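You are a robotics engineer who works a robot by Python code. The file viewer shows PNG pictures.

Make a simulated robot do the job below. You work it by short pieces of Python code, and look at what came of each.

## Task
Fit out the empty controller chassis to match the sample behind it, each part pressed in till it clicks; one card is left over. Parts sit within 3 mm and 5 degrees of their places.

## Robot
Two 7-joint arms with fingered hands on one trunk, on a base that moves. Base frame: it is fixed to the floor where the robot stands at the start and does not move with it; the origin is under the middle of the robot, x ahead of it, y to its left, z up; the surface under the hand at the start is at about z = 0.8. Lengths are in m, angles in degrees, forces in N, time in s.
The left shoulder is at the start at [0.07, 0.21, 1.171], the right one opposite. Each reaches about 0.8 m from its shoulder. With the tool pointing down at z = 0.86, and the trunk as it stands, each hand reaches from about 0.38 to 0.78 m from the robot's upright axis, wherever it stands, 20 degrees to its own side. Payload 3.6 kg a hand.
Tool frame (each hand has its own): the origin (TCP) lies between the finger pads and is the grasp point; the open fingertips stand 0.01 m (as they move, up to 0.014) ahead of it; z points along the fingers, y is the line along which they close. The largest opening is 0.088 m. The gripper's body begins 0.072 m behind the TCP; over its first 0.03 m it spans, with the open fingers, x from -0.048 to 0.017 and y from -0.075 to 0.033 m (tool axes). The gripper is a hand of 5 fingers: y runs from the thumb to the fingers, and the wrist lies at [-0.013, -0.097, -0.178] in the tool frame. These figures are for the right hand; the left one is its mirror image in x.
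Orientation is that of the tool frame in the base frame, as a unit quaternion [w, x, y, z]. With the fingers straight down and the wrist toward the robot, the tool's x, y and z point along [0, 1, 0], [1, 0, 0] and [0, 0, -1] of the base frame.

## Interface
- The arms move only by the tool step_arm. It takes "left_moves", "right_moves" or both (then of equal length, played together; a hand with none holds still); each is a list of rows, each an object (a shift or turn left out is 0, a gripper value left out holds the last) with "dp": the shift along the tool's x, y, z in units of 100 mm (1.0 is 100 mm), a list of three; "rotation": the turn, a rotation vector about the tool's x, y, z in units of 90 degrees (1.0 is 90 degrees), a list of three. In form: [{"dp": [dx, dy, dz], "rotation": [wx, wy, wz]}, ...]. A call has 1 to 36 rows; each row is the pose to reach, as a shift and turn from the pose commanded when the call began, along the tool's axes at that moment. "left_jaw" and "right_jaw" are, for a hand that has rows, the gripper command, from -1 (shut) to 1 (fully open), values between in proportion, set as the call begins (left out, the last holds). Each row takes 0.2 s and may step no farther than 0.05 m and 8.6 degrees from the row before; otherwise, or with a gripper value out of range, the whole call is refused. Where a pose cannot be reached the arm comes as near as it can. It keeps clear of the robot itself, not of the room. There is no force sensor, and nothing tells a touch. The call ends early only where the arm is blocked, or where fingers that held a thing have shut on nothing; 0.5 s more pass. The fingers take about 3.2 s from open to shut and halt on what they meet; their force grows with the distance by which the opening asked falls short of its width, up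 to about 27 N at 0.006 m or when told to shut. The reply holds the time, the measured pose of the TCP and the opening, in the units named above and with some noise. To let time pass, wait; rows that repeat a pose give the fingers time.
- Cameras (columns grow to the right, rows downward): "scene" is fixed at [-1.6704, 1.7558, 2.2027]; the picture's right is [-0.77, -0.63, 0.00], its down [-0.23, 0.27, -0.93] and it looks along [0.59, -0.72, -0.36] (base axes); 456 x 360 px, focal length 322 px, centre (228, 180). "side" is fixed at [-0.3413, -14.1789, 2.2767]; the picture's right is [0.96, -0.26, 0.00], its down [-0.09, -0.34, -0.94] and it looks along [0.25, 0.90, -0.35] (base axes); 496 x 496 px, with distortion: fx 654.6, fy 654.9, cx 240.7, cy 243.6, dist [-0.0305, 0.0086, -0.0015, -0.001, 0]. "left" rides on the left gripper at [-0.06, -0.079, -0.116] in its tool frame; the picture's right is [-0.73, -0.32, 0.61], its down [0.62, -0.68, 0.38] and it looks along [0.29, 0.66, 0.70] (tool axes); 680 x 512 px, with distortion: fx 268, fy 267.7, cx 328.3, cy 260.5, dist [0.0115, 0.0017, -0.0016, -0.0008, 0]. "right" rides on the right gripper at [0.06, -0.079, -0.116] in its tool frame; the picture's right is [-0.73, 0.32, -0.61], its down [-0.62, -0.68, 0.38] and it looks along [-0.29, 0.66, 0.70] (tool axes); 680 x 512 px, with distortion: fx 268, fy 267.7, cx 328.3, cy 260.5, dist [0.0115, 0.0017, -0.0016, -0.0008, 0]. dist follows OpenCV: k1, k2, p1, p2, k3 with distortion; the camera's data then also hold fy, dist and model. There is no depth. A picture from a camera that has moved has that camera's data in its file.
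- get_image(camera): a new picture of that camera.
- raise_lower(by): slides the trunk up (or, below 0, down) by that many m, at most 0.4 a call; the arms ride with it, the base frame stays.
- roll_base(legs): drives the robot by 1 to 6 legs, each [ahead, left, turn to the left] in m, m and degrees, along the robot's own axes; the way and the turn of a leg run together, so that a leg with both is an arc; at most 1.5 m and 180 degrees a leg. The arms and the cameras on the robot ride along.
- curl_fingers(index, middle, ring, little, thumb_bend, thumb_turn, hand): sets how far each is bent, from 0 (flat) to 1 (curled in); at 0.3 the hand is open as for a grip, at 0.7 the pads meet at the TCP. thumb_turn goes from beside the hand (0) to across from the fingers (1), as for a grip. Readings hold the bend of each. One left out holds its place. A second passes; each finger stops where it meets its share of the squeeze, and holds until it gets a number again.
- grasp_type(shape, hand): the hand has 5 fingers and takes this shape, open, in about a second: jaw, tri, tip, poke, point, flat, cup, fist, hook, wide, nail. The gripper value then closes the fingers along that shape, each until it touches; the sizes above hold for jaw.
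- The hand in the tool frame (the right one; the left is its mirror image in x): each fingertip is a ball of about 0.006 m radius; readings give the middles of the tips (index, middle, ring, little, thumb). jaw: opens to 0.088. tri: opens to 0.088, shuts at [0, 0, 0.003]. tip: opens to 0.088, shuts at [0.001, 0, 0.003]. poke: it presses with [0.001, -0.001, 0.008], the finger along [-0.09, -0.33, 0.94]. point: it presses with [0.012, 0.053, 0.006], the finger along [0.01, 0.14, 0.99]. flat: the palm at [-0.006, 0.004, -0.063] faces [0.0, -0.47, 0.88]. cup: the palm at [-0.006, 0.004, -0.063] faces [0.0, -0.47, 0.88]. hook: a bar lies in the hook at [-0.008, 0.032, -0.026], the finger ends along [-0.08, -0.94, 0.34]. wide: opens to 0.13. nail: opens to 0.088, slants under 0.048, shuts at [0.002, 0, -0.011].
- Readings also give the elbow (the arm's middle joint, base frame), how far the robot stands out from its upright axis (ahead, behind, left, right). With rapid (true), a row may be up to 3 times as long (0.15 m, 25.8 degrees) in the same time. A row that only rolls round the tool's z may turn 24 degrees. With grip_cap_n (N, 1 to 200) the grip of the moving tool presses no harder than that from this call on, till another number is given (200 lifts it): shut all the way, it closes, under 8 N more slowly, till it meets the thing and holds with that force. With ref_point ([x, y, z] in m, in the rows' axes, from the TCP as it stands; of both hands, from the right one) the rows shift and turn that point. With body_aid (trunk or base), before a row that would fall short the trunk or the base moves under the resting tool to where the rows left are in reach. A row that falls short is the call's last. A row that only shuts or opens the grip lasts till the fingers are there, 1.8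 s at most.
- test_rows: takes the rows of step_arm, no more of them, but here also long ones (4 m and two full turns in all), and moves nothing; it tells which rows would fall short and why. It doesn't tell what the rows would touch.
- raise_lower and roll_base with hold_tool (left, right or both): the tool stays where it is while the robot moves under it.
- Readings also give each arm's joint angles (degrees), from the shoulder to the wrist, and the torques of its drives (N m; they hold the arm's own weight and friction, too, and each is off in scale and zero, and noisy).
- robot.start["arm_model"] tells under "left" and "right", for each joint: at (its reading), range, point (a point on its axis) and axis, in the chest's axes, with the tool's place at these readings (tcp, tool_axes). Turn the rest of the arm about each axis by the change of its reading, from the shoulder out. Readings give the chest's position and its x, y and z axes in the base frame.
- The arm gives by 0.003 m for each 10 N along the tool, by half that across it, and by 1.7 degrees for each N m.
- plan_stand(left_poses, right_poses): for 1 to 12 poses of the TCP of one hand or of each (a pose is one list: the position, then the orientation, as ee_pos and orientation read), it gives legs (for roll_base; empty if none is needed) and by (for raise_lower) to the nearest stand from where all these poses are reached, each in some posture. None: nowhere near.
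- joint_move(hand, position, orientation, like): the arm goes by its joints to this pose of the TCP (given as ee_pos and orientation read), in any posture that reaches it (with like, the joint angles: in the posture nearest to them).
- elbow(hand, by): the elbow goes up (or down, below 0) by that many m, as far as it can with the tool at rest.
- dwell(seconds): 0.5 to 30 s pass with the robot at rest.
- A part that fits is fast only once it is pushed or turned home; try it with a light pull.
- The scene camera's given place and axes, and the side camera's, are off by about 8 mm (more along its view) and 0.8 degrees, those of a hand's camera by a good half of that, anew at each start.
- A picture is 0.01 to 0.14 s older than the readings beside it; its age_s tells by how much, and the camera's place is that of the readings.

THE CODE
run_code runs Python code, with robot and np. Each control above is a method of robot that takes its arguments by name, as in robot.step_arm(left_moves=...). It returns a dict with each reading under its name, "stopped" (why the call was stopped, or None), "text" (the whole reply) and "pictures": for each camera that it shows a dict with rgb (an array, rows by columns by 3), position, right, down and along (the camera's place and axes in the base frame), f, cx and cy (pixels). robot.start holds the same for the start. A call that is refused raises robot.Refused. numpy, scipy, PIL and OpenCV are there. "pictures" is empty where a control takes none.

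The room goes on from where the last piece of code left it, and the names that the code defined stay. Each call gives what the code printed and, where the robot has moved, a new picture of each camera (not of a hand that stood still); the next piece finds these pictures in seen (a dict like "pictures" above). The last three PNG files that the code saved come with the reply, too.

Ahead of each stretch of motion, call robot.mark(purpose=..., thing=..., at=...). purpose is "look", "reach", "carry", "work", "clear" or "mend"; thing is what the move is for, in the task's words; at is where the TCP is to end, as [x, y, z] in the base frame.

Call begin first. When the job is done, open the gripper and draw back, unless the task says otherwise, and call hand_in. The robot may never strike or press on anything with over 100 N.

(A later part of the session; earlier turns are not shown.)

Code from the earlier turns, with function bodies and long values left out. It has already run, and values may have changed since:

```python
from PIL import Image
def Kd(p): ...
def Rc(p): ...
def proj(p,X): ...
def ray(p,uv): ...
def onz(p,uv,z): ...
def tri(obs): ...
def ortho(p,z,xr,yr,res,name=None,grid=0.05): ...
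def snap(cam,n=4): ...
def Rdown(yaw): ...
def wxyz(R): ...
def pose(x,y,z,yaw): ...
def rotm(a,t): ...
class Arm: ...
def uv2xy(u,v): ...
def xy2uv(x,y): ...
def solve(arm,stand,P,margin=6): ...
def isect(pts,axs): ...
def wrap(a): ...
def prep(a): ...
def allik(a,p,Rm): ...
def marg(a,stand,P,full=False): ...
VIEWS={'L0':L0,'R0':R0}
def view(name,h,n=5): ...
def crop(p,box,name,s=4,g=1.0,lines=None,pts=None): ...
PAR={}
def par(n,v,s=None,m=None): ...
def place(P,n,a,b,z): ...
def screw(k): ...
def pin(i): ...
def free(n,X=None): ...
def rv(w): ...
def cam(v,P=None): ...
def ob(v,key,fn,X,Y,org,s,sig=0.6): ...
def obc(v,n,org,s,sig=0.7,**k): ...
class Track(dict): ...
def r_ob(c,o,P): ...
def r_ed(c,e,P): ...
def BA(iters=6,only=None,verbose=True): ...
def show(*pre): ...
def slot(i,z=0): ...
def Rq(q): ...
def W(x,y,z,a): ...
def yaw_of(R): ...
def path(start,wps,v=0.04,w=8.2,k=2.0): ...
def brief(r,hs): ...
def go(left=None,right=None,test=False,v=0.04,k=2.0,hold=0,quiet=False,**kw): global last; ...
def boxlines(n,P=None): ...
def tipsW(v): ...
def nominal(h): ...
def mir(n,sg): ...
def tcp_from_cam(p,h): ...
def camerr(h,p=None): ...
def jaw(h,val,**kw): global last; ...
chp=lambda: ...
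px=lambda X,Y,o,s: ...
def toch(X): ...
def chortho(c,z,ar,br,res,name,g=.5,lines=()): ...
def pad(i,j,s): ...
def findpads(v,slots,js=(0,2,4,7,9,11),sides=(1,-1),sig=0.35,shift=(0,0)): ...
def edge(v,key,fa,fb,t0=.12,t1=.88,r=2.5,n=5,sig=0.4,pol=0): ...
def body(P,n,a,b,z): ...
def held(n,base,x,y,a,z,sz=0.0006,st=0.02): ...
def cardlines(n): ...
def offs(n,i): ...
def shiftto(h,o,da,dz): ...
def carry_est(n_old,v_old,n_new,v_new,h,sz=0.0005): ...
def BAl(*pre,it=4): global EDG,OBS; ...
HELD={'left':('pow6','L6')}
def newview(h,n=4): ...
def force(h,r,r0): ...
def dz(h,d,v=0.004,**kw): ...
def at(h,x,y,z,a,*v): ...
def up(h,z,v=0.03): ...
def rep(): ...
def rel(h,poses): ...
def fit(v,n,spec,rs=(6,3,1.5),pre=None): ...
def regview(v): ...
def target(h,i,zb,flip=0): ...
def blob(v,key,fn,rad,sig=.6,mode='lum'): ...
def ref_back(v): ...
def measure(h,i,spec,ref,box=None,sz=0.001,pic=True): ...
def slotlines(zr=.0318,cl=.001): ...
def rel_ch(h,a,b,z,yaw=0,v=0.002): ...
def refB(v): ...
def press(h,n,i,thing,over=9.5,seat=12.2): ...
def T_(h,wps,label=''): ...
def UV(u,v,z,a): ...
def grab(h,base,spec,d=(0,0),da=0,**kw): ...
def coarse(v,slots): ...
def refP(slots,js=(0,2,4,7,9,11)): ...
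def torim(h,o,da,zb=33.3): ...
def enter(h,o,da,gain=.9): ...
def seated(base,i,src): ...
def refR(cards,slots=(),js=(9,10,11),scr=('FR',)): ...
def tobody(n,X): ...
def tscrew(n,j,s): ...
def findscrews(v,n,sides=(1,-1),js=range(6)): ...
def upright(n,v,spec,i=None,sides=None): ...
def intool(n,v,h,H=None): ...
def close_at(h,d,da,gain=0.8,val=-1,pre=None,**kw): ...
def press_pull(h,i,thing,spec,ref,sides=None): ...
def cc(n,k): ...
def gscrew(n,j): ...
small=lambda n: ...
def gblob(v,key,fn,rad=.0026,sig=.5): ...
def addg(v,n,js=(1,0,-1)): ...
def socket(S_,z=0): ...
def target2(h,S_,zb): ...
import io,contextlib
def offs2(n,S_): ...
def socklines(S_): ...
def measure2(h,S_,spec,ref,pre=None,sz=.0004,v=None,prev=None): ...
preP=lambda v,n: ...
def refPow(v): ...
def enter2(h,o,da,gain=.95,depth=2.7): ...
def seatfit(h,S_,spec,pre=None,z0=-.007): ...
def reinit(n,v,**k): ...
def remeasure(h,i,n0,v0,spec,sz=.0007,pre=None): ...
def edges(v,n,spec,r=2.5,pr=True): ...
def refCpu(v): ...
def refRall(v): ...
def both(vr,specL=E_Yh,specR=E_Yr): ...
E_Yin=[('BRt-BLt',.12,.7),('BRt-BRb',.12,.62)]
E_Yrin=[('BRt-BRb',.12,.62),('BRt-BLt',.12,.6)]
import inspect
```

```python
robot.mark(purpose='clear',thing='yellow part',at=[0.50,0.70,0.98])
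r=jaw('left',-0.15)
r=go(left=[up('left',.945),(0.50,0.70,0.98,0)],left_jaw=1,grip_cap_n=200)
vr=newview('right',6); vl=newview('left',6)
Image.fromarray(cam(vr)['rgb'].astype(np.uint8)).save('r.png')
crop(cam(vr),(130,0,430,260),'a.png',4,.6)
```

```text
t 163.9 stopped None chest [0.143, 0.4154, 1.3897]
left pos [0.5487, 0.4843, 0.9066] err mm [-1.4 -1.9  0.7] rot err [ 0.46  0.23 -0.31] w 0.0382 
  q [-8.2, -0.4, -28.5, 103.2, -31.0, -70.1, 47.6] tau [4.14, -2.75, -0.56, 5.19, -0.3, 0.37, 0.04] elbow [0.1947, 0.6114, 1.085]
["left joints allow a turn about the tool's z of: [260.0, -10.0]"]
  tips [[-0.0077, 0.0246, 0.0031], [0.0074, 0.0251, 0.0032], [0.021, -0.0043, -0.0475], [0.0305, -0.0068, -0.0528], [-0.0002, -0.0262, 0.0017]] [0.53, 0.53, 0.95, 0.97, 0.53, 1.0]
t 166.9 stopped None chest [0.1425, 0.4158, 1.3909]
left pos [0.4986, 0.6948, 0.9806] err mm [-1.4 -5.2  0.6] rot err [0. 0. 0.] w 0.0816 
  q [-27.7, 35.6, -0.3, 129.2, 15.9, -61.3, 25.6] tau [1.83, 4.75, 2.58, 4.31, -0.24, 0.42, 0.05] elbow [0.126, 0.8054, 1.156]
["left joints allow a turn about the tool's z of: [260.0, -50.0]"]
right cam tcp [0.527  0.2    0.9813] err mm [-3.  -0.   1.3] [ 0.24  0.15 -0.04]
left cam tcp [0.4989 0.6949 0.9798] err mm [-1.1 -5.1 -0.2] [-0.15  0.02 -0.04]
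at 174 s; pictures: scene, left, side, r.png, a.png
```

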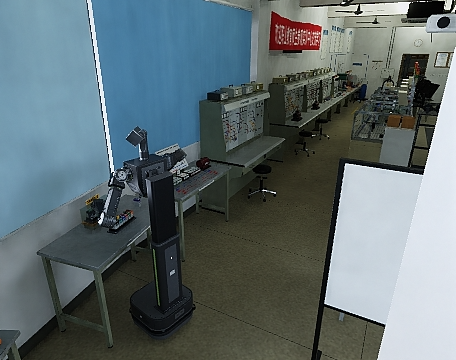

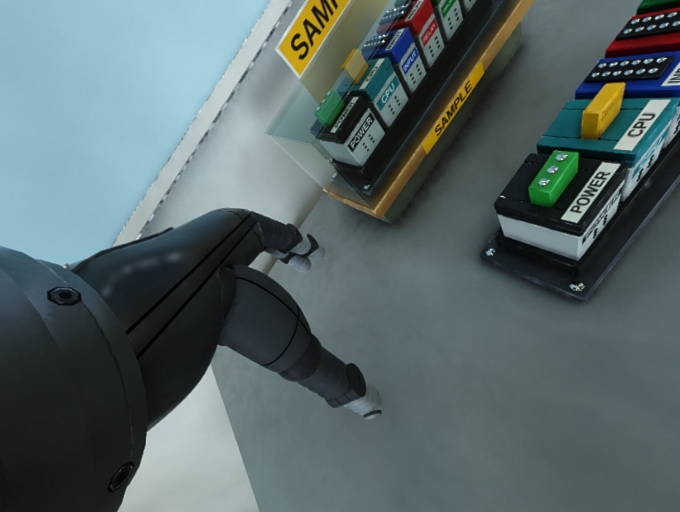

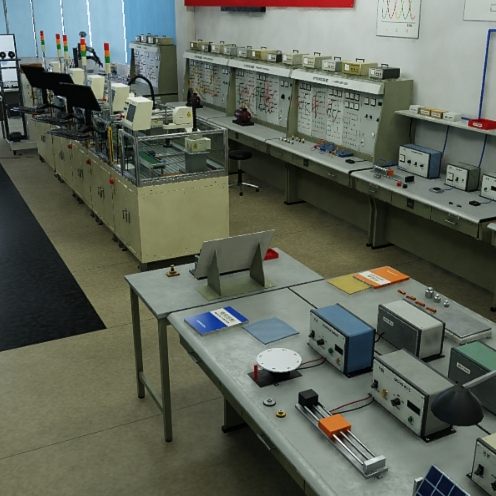

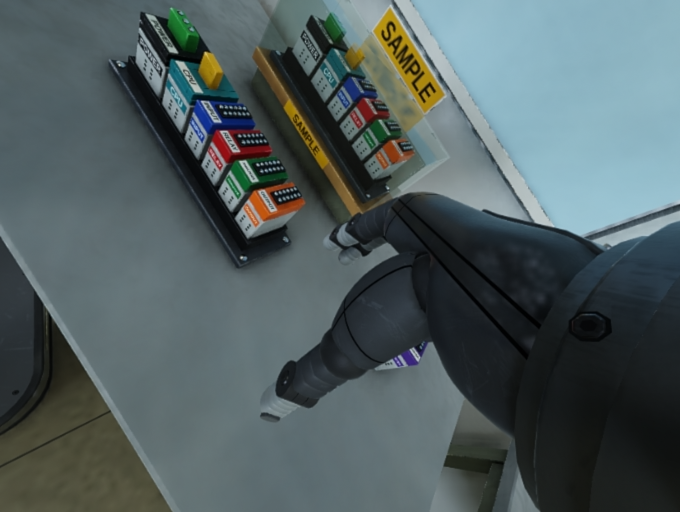

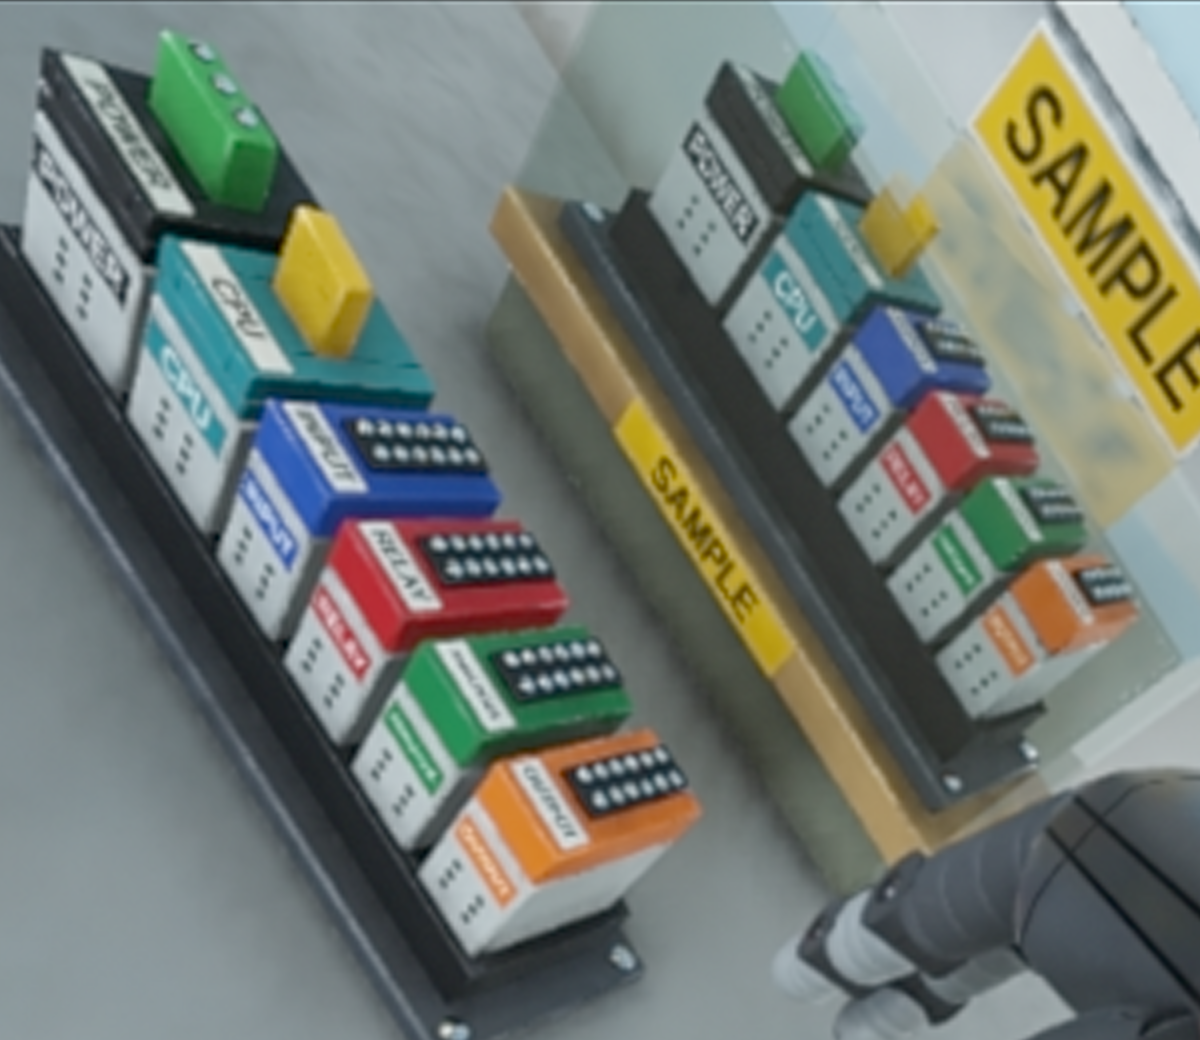

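```python
with contextlib.redirect_stdout(io.StringIO()):
    for it in range(3): refRall(vr); BAl(vr)
names=sorted({k[:-2] for k in PAR if k.endswith('S_x')}); print(names)
L=[]
for n in names+[HELD['left'][0]]:
    try: L+=boxlines(n)
    except Exception as e: print(n,e)
crop(cam(vr),(100,0,320,270),'a.png',5,.6,L)
A=crop(cam(vl),(290,30,410,180),None,6,.6); B=crop(cam(vl),(490,60,680,297),None,6,.6)
import cv2
B=cv2.resize(np.asarray(B),(int(B.shape[1]*A.shape[0]/B.shape[0]),A.shape[0]))
Image.fromarray(np.hstack([A,B])).save('b.png')
```

```text
['blueS', 'cpuS', 'greenS', 'orangeS', 'powS', 'redS']
at 174 s; pictures: a.png, b.png
```

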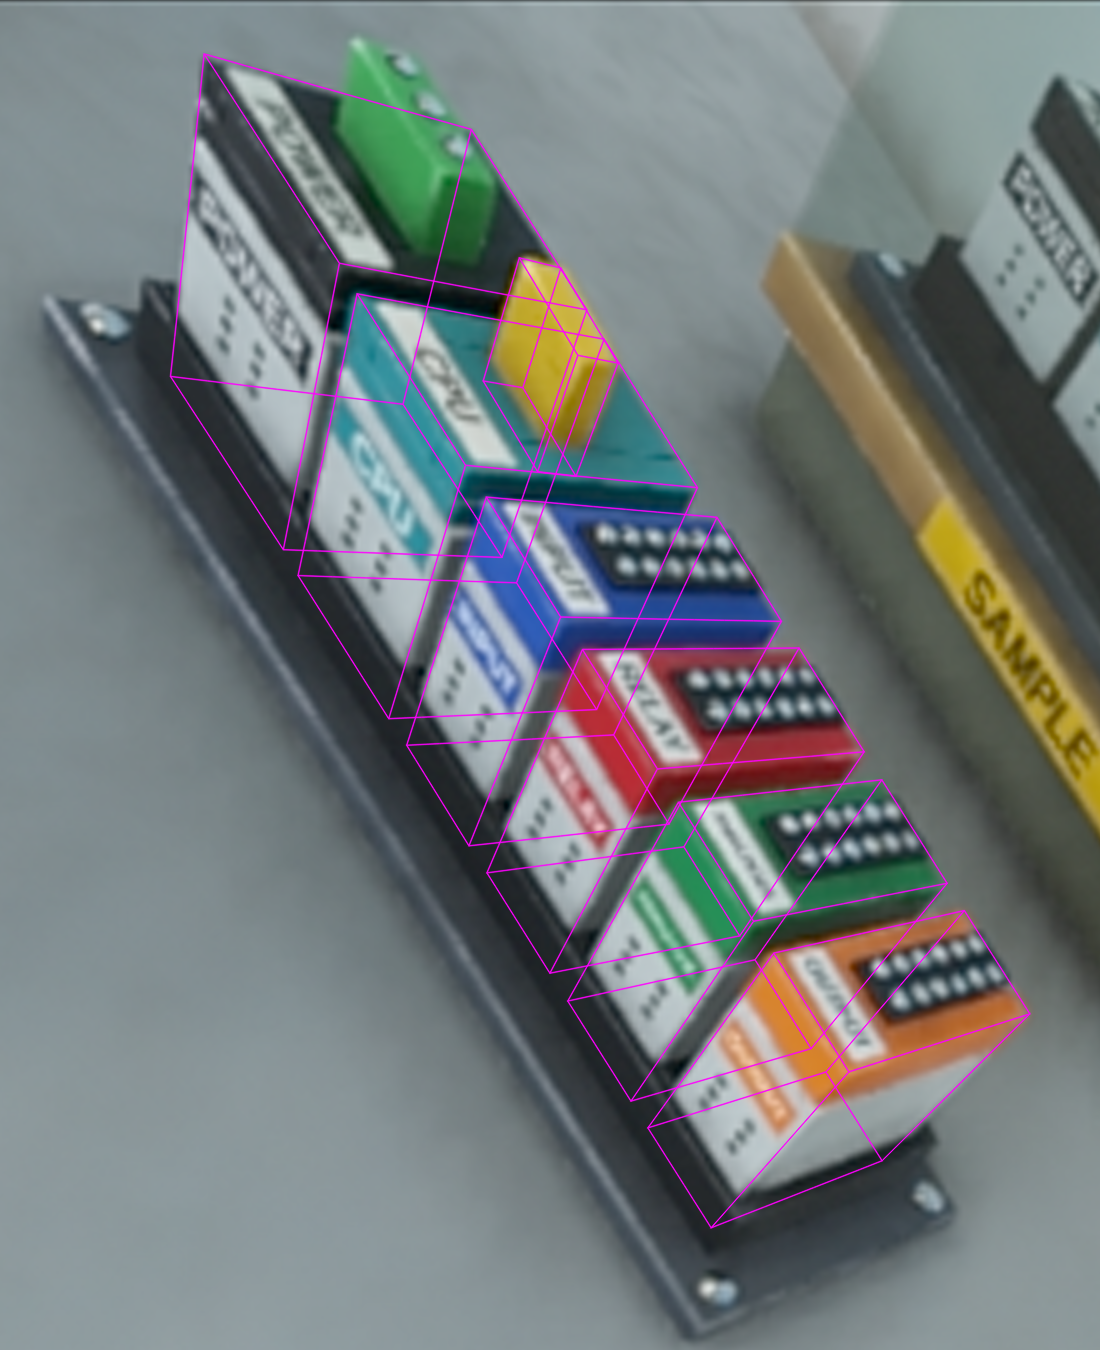

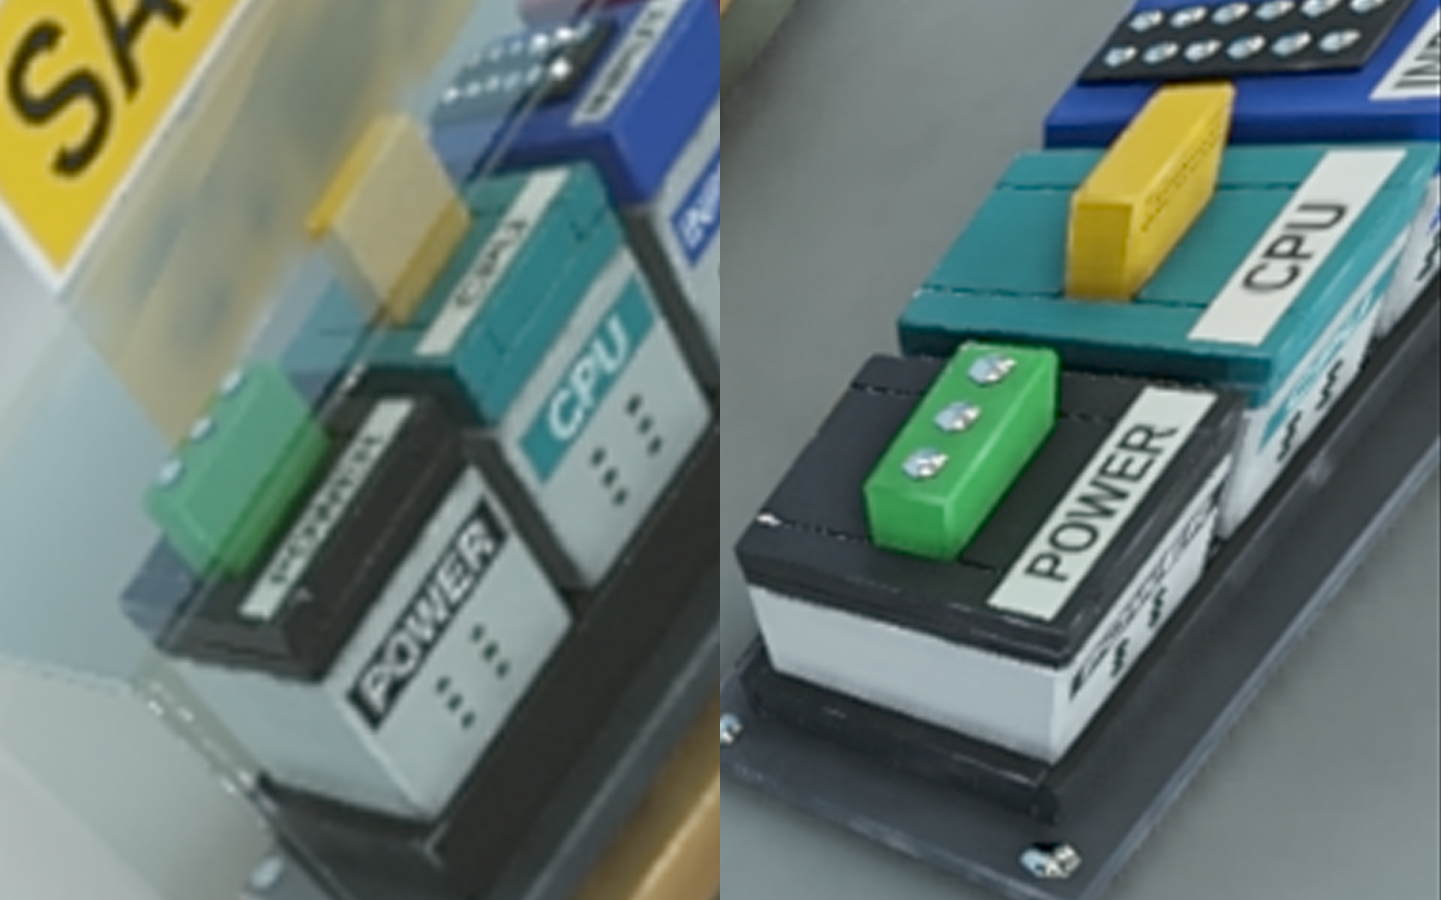

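```python
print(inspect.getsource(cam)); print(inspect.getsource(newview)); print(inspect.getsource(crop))
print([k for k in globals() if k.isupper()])
print([k for k in PAR if k.startswith('yel') and k.endswith('_a')],[round(np.degrees(PAR[k]),1) for k in PAR if k.startswith('yel') and k.endswith('_a')])
print([(k,round(np.degrees(PAR[k]),1)) for k in PAR if k.endswith('_a') and not any(c.isdigit() for c in k)])
```

```text
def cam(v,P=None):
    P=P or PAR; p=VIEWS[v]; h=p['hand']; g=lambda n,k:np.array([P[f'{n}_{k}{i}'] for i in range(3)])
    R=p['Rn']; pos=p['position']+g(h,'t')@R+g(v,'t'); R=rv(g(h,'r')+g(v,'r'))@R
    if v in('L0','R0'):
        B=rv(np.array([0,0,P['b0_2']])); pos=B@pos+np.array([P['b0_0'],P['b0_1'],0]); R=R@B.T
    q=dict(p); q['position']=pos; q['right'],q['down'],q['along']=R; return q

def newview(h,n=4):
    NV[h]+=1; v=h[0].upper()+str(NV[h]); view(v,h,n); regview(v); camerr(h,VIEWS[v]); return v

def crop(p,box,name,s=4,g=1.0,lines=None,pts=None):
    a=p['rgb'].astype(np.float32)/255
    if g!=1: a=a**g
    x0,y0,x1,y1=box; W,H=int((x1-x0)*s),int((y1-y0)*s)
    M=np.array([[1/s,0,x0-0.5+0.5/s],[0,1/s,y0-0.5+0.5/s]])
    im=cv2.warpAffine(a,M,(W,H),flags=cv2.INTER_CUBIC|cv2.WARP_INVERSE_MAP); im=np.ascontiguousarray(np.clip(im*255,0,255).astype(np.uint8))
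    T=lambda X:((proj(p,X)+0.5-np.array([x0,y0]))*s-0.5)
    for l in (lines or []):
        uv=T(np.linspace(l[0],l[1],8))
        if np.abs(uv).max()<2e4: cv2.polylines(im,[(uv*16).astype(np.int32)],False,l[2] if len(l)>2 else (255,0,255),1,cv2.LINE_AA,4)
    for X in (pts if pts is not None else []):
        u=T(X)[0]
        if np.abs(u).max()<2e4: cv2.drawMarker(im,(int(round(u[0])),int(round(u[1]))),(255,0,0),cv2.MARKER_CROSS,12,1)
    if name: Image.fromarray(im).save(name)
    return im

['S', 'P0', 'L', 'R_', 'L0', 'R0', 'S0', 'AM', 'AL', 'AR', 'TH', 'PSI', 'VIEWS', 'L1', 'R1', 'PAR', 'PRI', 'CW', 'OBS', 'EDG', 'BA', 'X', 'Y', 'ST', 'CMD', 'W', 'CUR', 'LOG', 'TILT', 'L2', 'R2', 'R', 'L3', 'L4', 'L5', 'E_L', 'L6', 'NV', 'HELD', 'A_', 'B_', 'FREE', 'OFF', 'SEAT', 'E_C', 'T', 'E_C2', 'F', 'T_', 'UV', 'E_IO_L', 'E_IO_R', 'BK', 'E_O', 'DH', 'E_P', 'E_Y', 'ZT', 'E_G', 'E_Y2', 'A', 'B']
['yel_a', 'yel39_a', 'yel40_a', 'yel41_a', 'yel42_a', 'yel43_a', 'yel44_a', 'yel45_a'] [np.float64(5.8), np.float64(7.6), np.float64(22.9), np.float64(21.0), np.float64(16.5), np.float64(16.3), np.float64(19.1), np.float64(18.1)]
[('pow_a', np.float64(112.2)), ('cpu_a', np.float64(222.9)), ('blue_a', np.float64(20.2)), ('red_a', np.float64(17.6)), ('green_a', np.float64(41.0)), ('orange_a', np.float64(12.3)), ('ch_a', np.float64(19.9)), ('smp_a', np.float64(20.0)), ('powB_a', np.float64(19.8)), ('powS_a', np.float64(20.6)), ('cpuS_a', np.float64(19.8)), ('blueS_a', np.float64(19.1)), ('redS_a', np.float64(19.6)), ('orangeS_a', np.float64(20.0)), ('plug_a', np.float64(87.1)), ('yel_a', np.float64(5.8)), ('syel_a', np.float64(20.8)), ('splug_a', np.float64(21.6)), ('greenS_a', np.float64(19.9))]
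at 174 s; pictures: none, as the robot has not moved
```

```python
def face(v,n,side=-1,s=10):
    bl=np.array([l[:2] for l in boxlines(n)]).reshape(-1,3); c=bl.mean(0); a=PAR[n+'_a']; A=np.array([np.cos(a),np.sin(a),0]); Bv=np.array([-np.sin(a),np.cos(a),0])
    u=(np.arange(30*s)-15*s)/s/1000; w=(17*s-np.arange(34*s))/s/1000
    Xs=c+side*A*.00465+side*u[None,:,None]*Bv+w[:,None,None]*np.array([0,0,1.])
    p=cam(v); uv=proj(p,Xs.reshape(-1,3)).reshape(len(w),len(u),2).astype(np.float32)
    d=p['position']-c
    ok=(uv.min()>0) and uv[...,0].max()<680 and uv[...,1].max()<512 and side*d@A>0 and (c-p['position'])@p['along']>0
    area=abs(np.cross(np.r_[uv[0,-1]-uv[0,0],0],np.r_[uv[-1,0]-uv[0,0],0])[2])
    return cv2.remap(p['rgb'].astype(np.float32),uv[...,0],uv[...,1],cv2.INTER_CUBIC),ok,area
res=[]
for v in VIEWS:
    try:
        im,ok,ar=face(v,'syel',s=8)
        if ok: res.append((ar,v,im))
    except Exception as e: pass
res.sort(key=lambda x:-x[0]); print([(v,int(a)) for a,v,_ in res])
tiles=[]
for a,v,im in res[:24]:
    t=np.ascontiguousarray(np.clip((np.clip(im,0,255)/255)**.8*255,0,255).astype(np.uint8)); cv2.putText(t,v,(3,18),0,.6,(255,0,0),1); tiles.append(t)
Image.fromarray(np.vstack([np.hstack(tiles[i:i+6]) for i in range(0,24,6)])).save('a.png')
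```

```text
[('L9', 1931), ('L10', 1918), ('L11', 1900), ('L8', 1898), ('R5', 1819), ('L7', 1712), ('L6', 1580), ('L5', 1366), ('L26', 1340), ('L27', 1333), ('L28', 1323), ('L43', 1226), ('L44', 1216), ('L45', 1213), ('R16', 1211), ('R17', 1208), ('R18', 1206), ('R15', 1167), ('L42', 1148), ('L25', 1142), ('R14', 1128), ('L41', 1120), ('L24', 1100), ('L40', 1077), ('R13', 1054), ('L23', 1035), ('R19', 930), ('R20', 929), ('R12', 896), ('R11', 883), ('L46', 806), ('R28', 493), ('R31', 493), ('R27', 493), ('R33', 493), ('R29', 492), ('R32', 492), ('R10', 491), ('R30', 489), ('R26', 487), ('L1', 477), ('R1', 310), ('L0', 231), ('L30', 218), ('L31', 214), ('L29', 156), ('TR', 77), ('TL', 25)]
at 174 s; pictures: a.png
```

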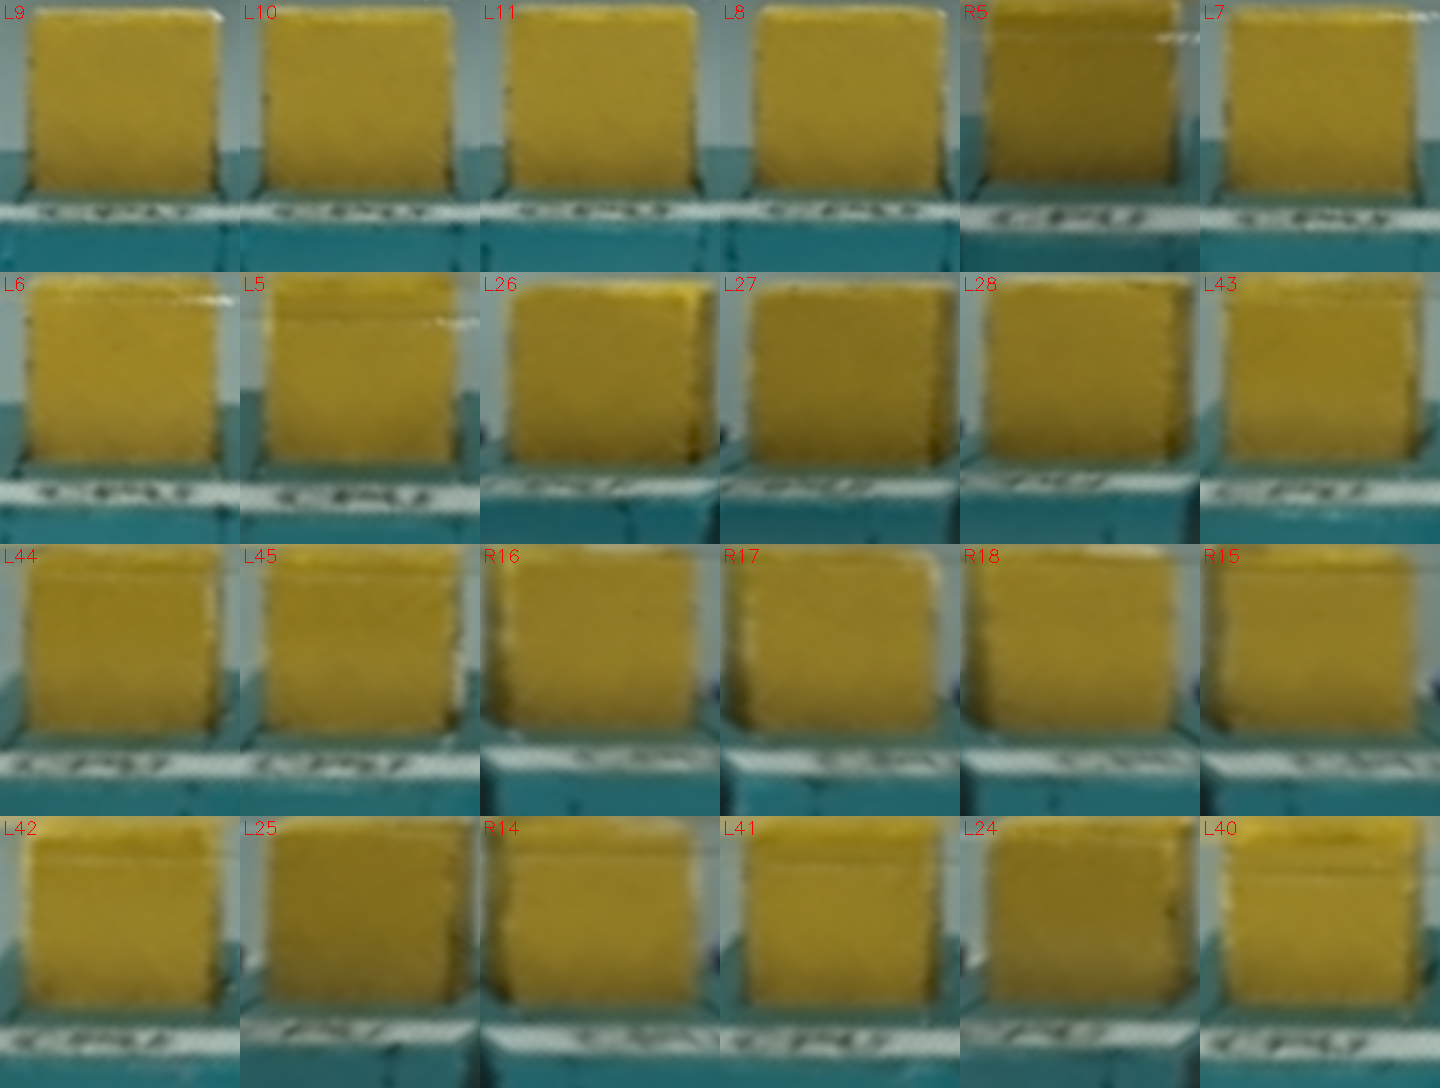

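```python
print([ (k,round(PAR[k],4)) for k in ('yel_x','yel_y','plug_x','plug_y','syel_x','syel_y')])
tiles=[]
for n in ('yel',):
  for side in (-1,1):
    res=[]
    for v in VIEWS:
        try:
            im,ok,ar=face(v,n,side,s=8)
            if ok: res.append((ar,v,im))
        except Exception as e: pass
    res.sort(key=lambda x:-x[0]); print(n,side,[(v,int(a)) for a,v,_ in res])
    for a,v,im in res[:12]:
        t=np.ascontiguousarray(np.clip((np.clip(im,0,255)/255)**.8*255,0,255).astype(np.uint8)); cv2.putText(t,v+' '+str(side),(3,18),0,.6,(255,0,0),1); tiles.append(t)
while len(tiles)%6: tiles.append(tiles[0]*0)
Image.fromarray(np.vstack([np.hstack(tiles[i:i+6]) for i in range(0,len(tiles),6)])).save('a.png')
print(cam(vr)['position'],cam(vl)['position'])
```

```text
[('yel_x', np.float64(0.3324)), ('yel_y', np.float64(0.7274)), ('plug_x', np.float64(0.4699)), ('plug_y', np.float64(0.2552)), ('syel_x', np.float64(0.7547)), ('syel_y', np.float64(0.5598))]
yel -1 [('L38', 1415), ('L39', 1414), ('L37', 859), ('L22', 344), ('L21', 343), ('L0', 98), ('TR', 19), ('TL', 15)]
yel 1 [('L29', 26), ('L31', 25), ('L30', 14), ('R10', 10)]
[0.43425342 0.18497911 1.09910121] [0.41507402 0.63151766 1.10257153]
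at 174 s; pictures: a.png
```

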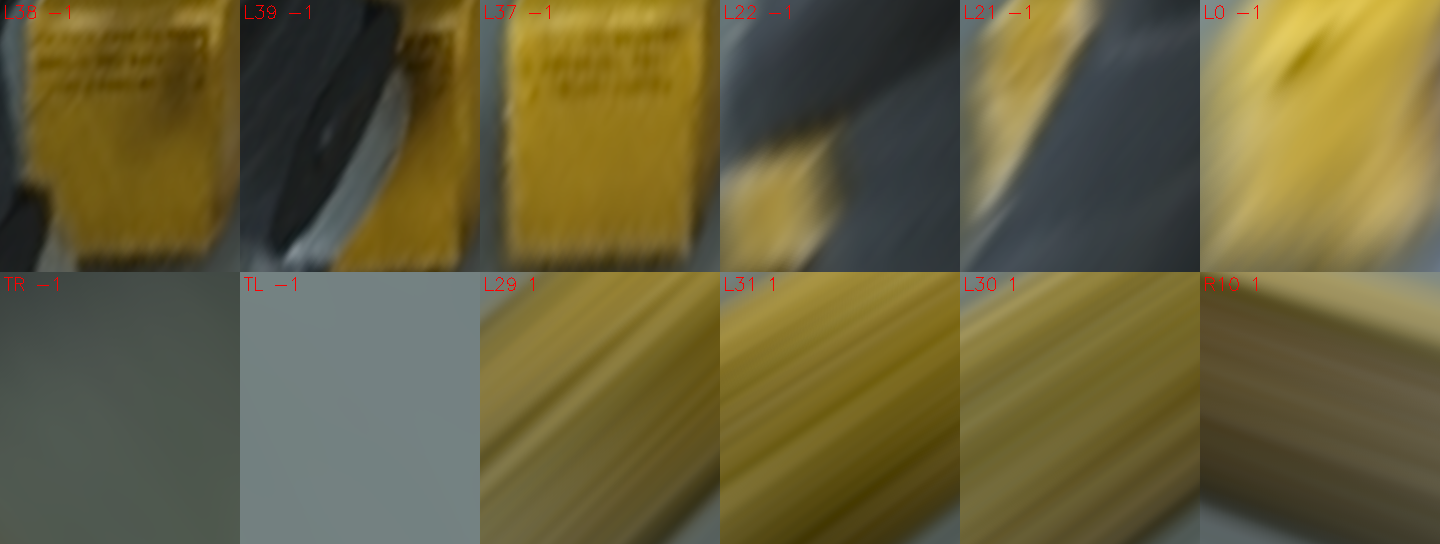

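```python
def cr(v,n,half=30,size=480,g=.6):
    bl=np.array([l[:2] for l in boxlines(n)]).reshape(-1,3); u=proj(cam(v),bl.mean(0))[0]
    im=crop(cam(v),(u[0]-half,u[1]-half,u[0]+half+.01,u[1]+half+.01),None,size/(2*half),g)[:size,:size].copy(); cv2.putText(im,v,(3,18),0,.6,(255,0,0),1); return im
Image.fromarray(np.vstack([np.hstack([cr('L37','yel',25),cr('L38','yel',35),cr('L39','yel',40)]),np.hstack([cr('L29','yel',20),cr('L30','yel',20),cr('L46','yel45',35)])])).save('a.png')
print([k[:-2] for k in PAR if k.startswith('plug') and k.endswith('_a')]); print(list(VIEWS))
```

```text
['plug', 'plug12', 'plug13', 'plug14', 'plug15', 'plug16', 'plug17', 'plug18']
['L0', 'R0', 'L1', 'R1', 'L2', 'R2', 'TL', 'TR', 'L3', 'L4', 'L5', 'L6', 'L7', 'L8', 'L9', 'L10', 'L11', 'L12', 'L13', 'L14', 'L15', 'L16', 'L17', 'L18', 'L19', 'L20', 'L21', 'L22', 'L23', 'L24', 'L25', 'L26', 'L27', 'L28', 'L29', 'R3', 'R4', 'R5', 'R6', 'R7', 'R8', 'R9', 'L30', 'R10', 'L31', 'L32', 'L33', 'L34', 'L35', 'L36', 'L37', 'R11', 'R12', 'R13', 'R14', 'R15', 'R16', 'R17', 'R18', 'R19', 'R20', 'R21', 'R22', 'R23', 'R24', 'R25', 'L38', 'R26', 'L39', 'L40', 'R27', 'L41', 'R28', 'L42', 'R29', 'L43', 'R30', 'L44', 'R31', 'L45', 'R32', 'R33', 'L46']
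at 174 s; pictures: a.png
```

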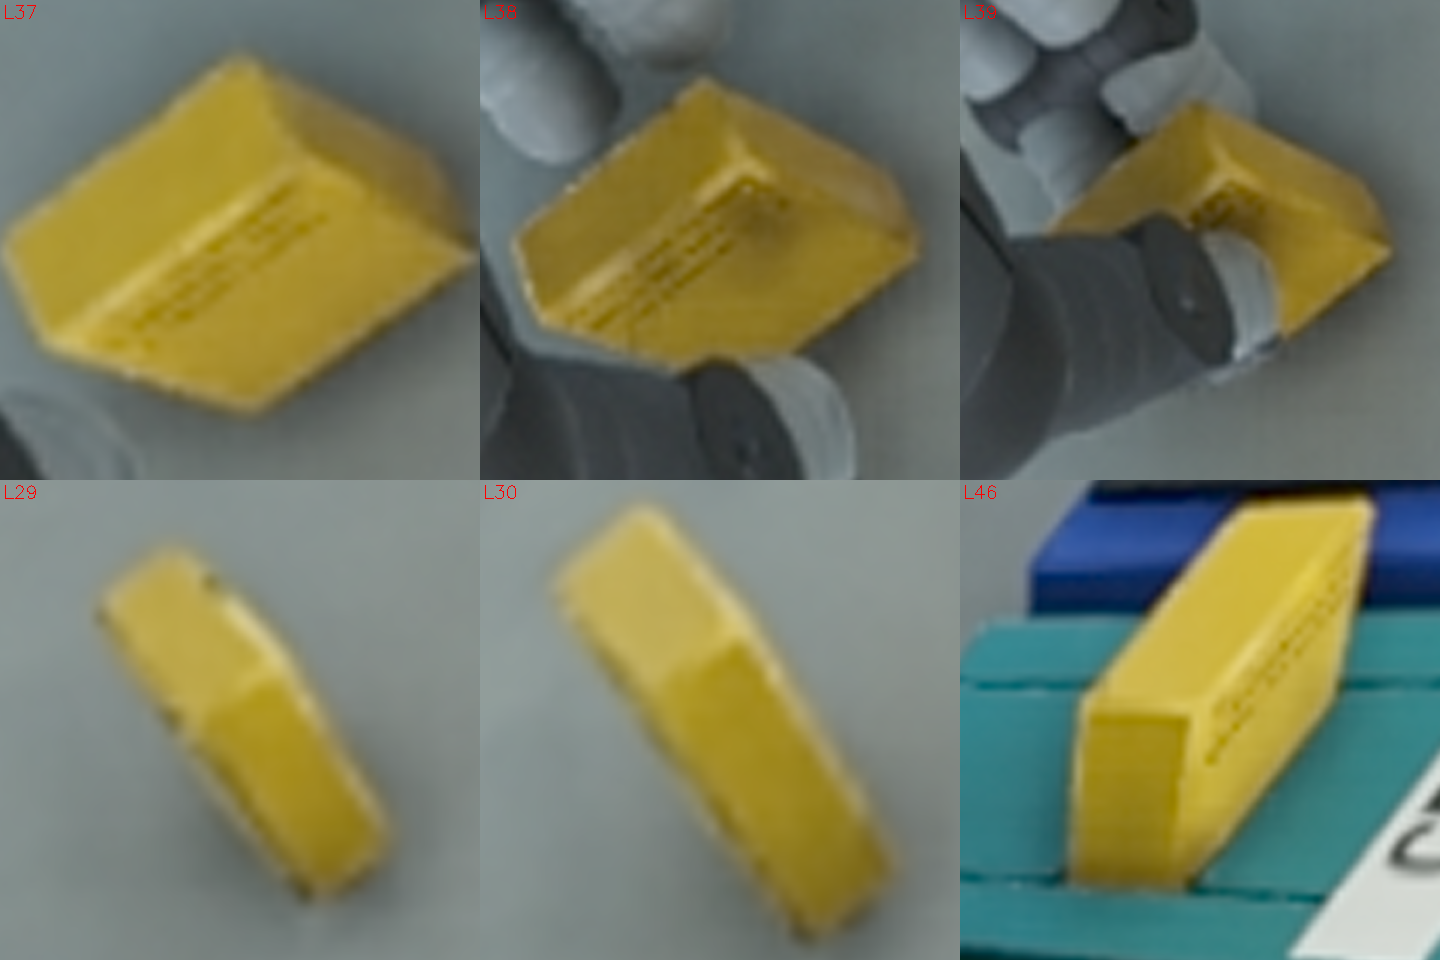

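```python
from scipy.ndimage import gaussian_filter1d, gaussian_filter
def stack(vs,n,s=12):
    ims=[face(v,n,-1,s=s)[0] for v in vs]
    g=[np.log(np.clip(im[...,:2].mean(2),5,None)) for im in ims]
    return np.mean(g,0)
groups=[(['L7','L8','L9','L10','L11'],'syel'),(['L26','L27','L28'],'syel'),(['R16','R17','R18'],'syel'),(['L43','L44','L45','L42'],'syel'),(['R33'],'yel45'),(['L46'],'yel45'),(['L37'],'yel'),(['L38'],'yel')]
tiles=[]
for vs,n in groups:
    g=stack(vs,n); g=gaussian_filter1d(g,14,axis=1); hp=g-gaussian_filter1d(g,14,axis=0)
    gain=8000 if n=='syel' or vs==['R33'] else 1500
    t=np.clip(128+hp*gain,0,255).astype(np.uint8); t=np.ascontiguousarray(np.dstack([t]*3)); cv2.putText(t,vs[0]+' '+n,(3,18),0,.6,(255,0,0),1); tiles.append(t)
Image.fromarray(np.vstack([np.hstack(tiles[:4]),np.hstack(tiles[4:])])).save('a.png')
for v,n in (('L9','syel'),('L26','syel'),('R16','syel'),('L43','syel'),('R33','yel45'),('L46','yel45'),('L37','yel')):
    c=np.array([l[:2] for l in boxlines(n)]).reshape(-1,3).mean(0); d=cam(v)['position']-c; a=PAR[n+'_a']
    print(v,n,'elev over normal',np.degrees(np.arctan2(d[2],-(d[0]*np.cos(a)+d[1]*np.sin(a)))).round(0),'dist',np.linalg.norm(d).round(3))
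```

```text
L9 syel elev over normal 8.0 dist 0.306
L26 syel elev over normal 8.0 dist 0.325
R16 syel elev over normal 12.0 dist 0.321
L43 syel elev over normal 13.0 dist 0.32
R33 yel45 elev over normal 45.0 dist 0.38
L46 yel45 elev over normal 69.0 dist 0.286
L37 yel elev over normal 64.0 dist 0.203
at 174 s; pictures: a.png
```

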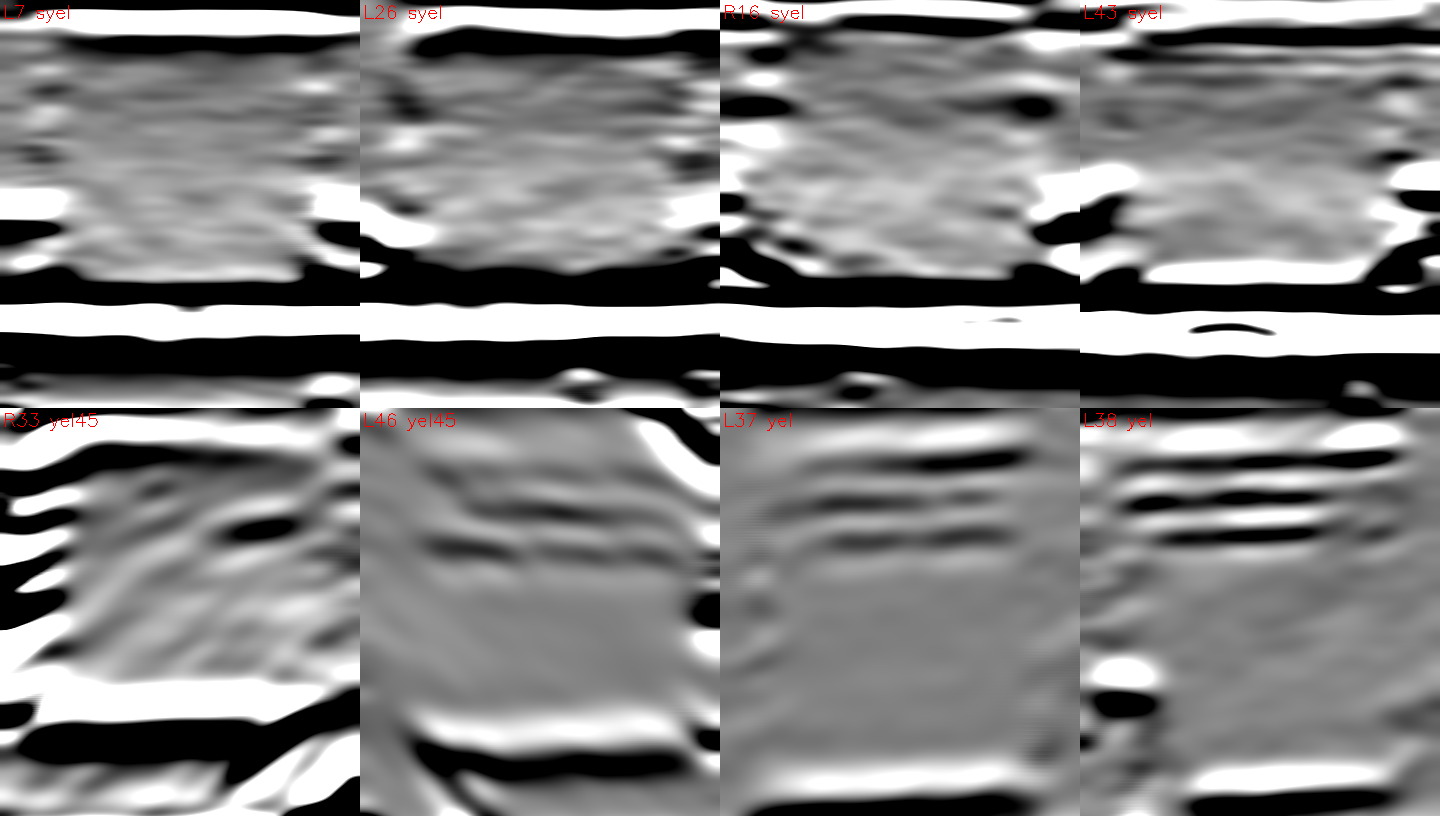

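Request:
hand_in()

```text
Handed in.
```

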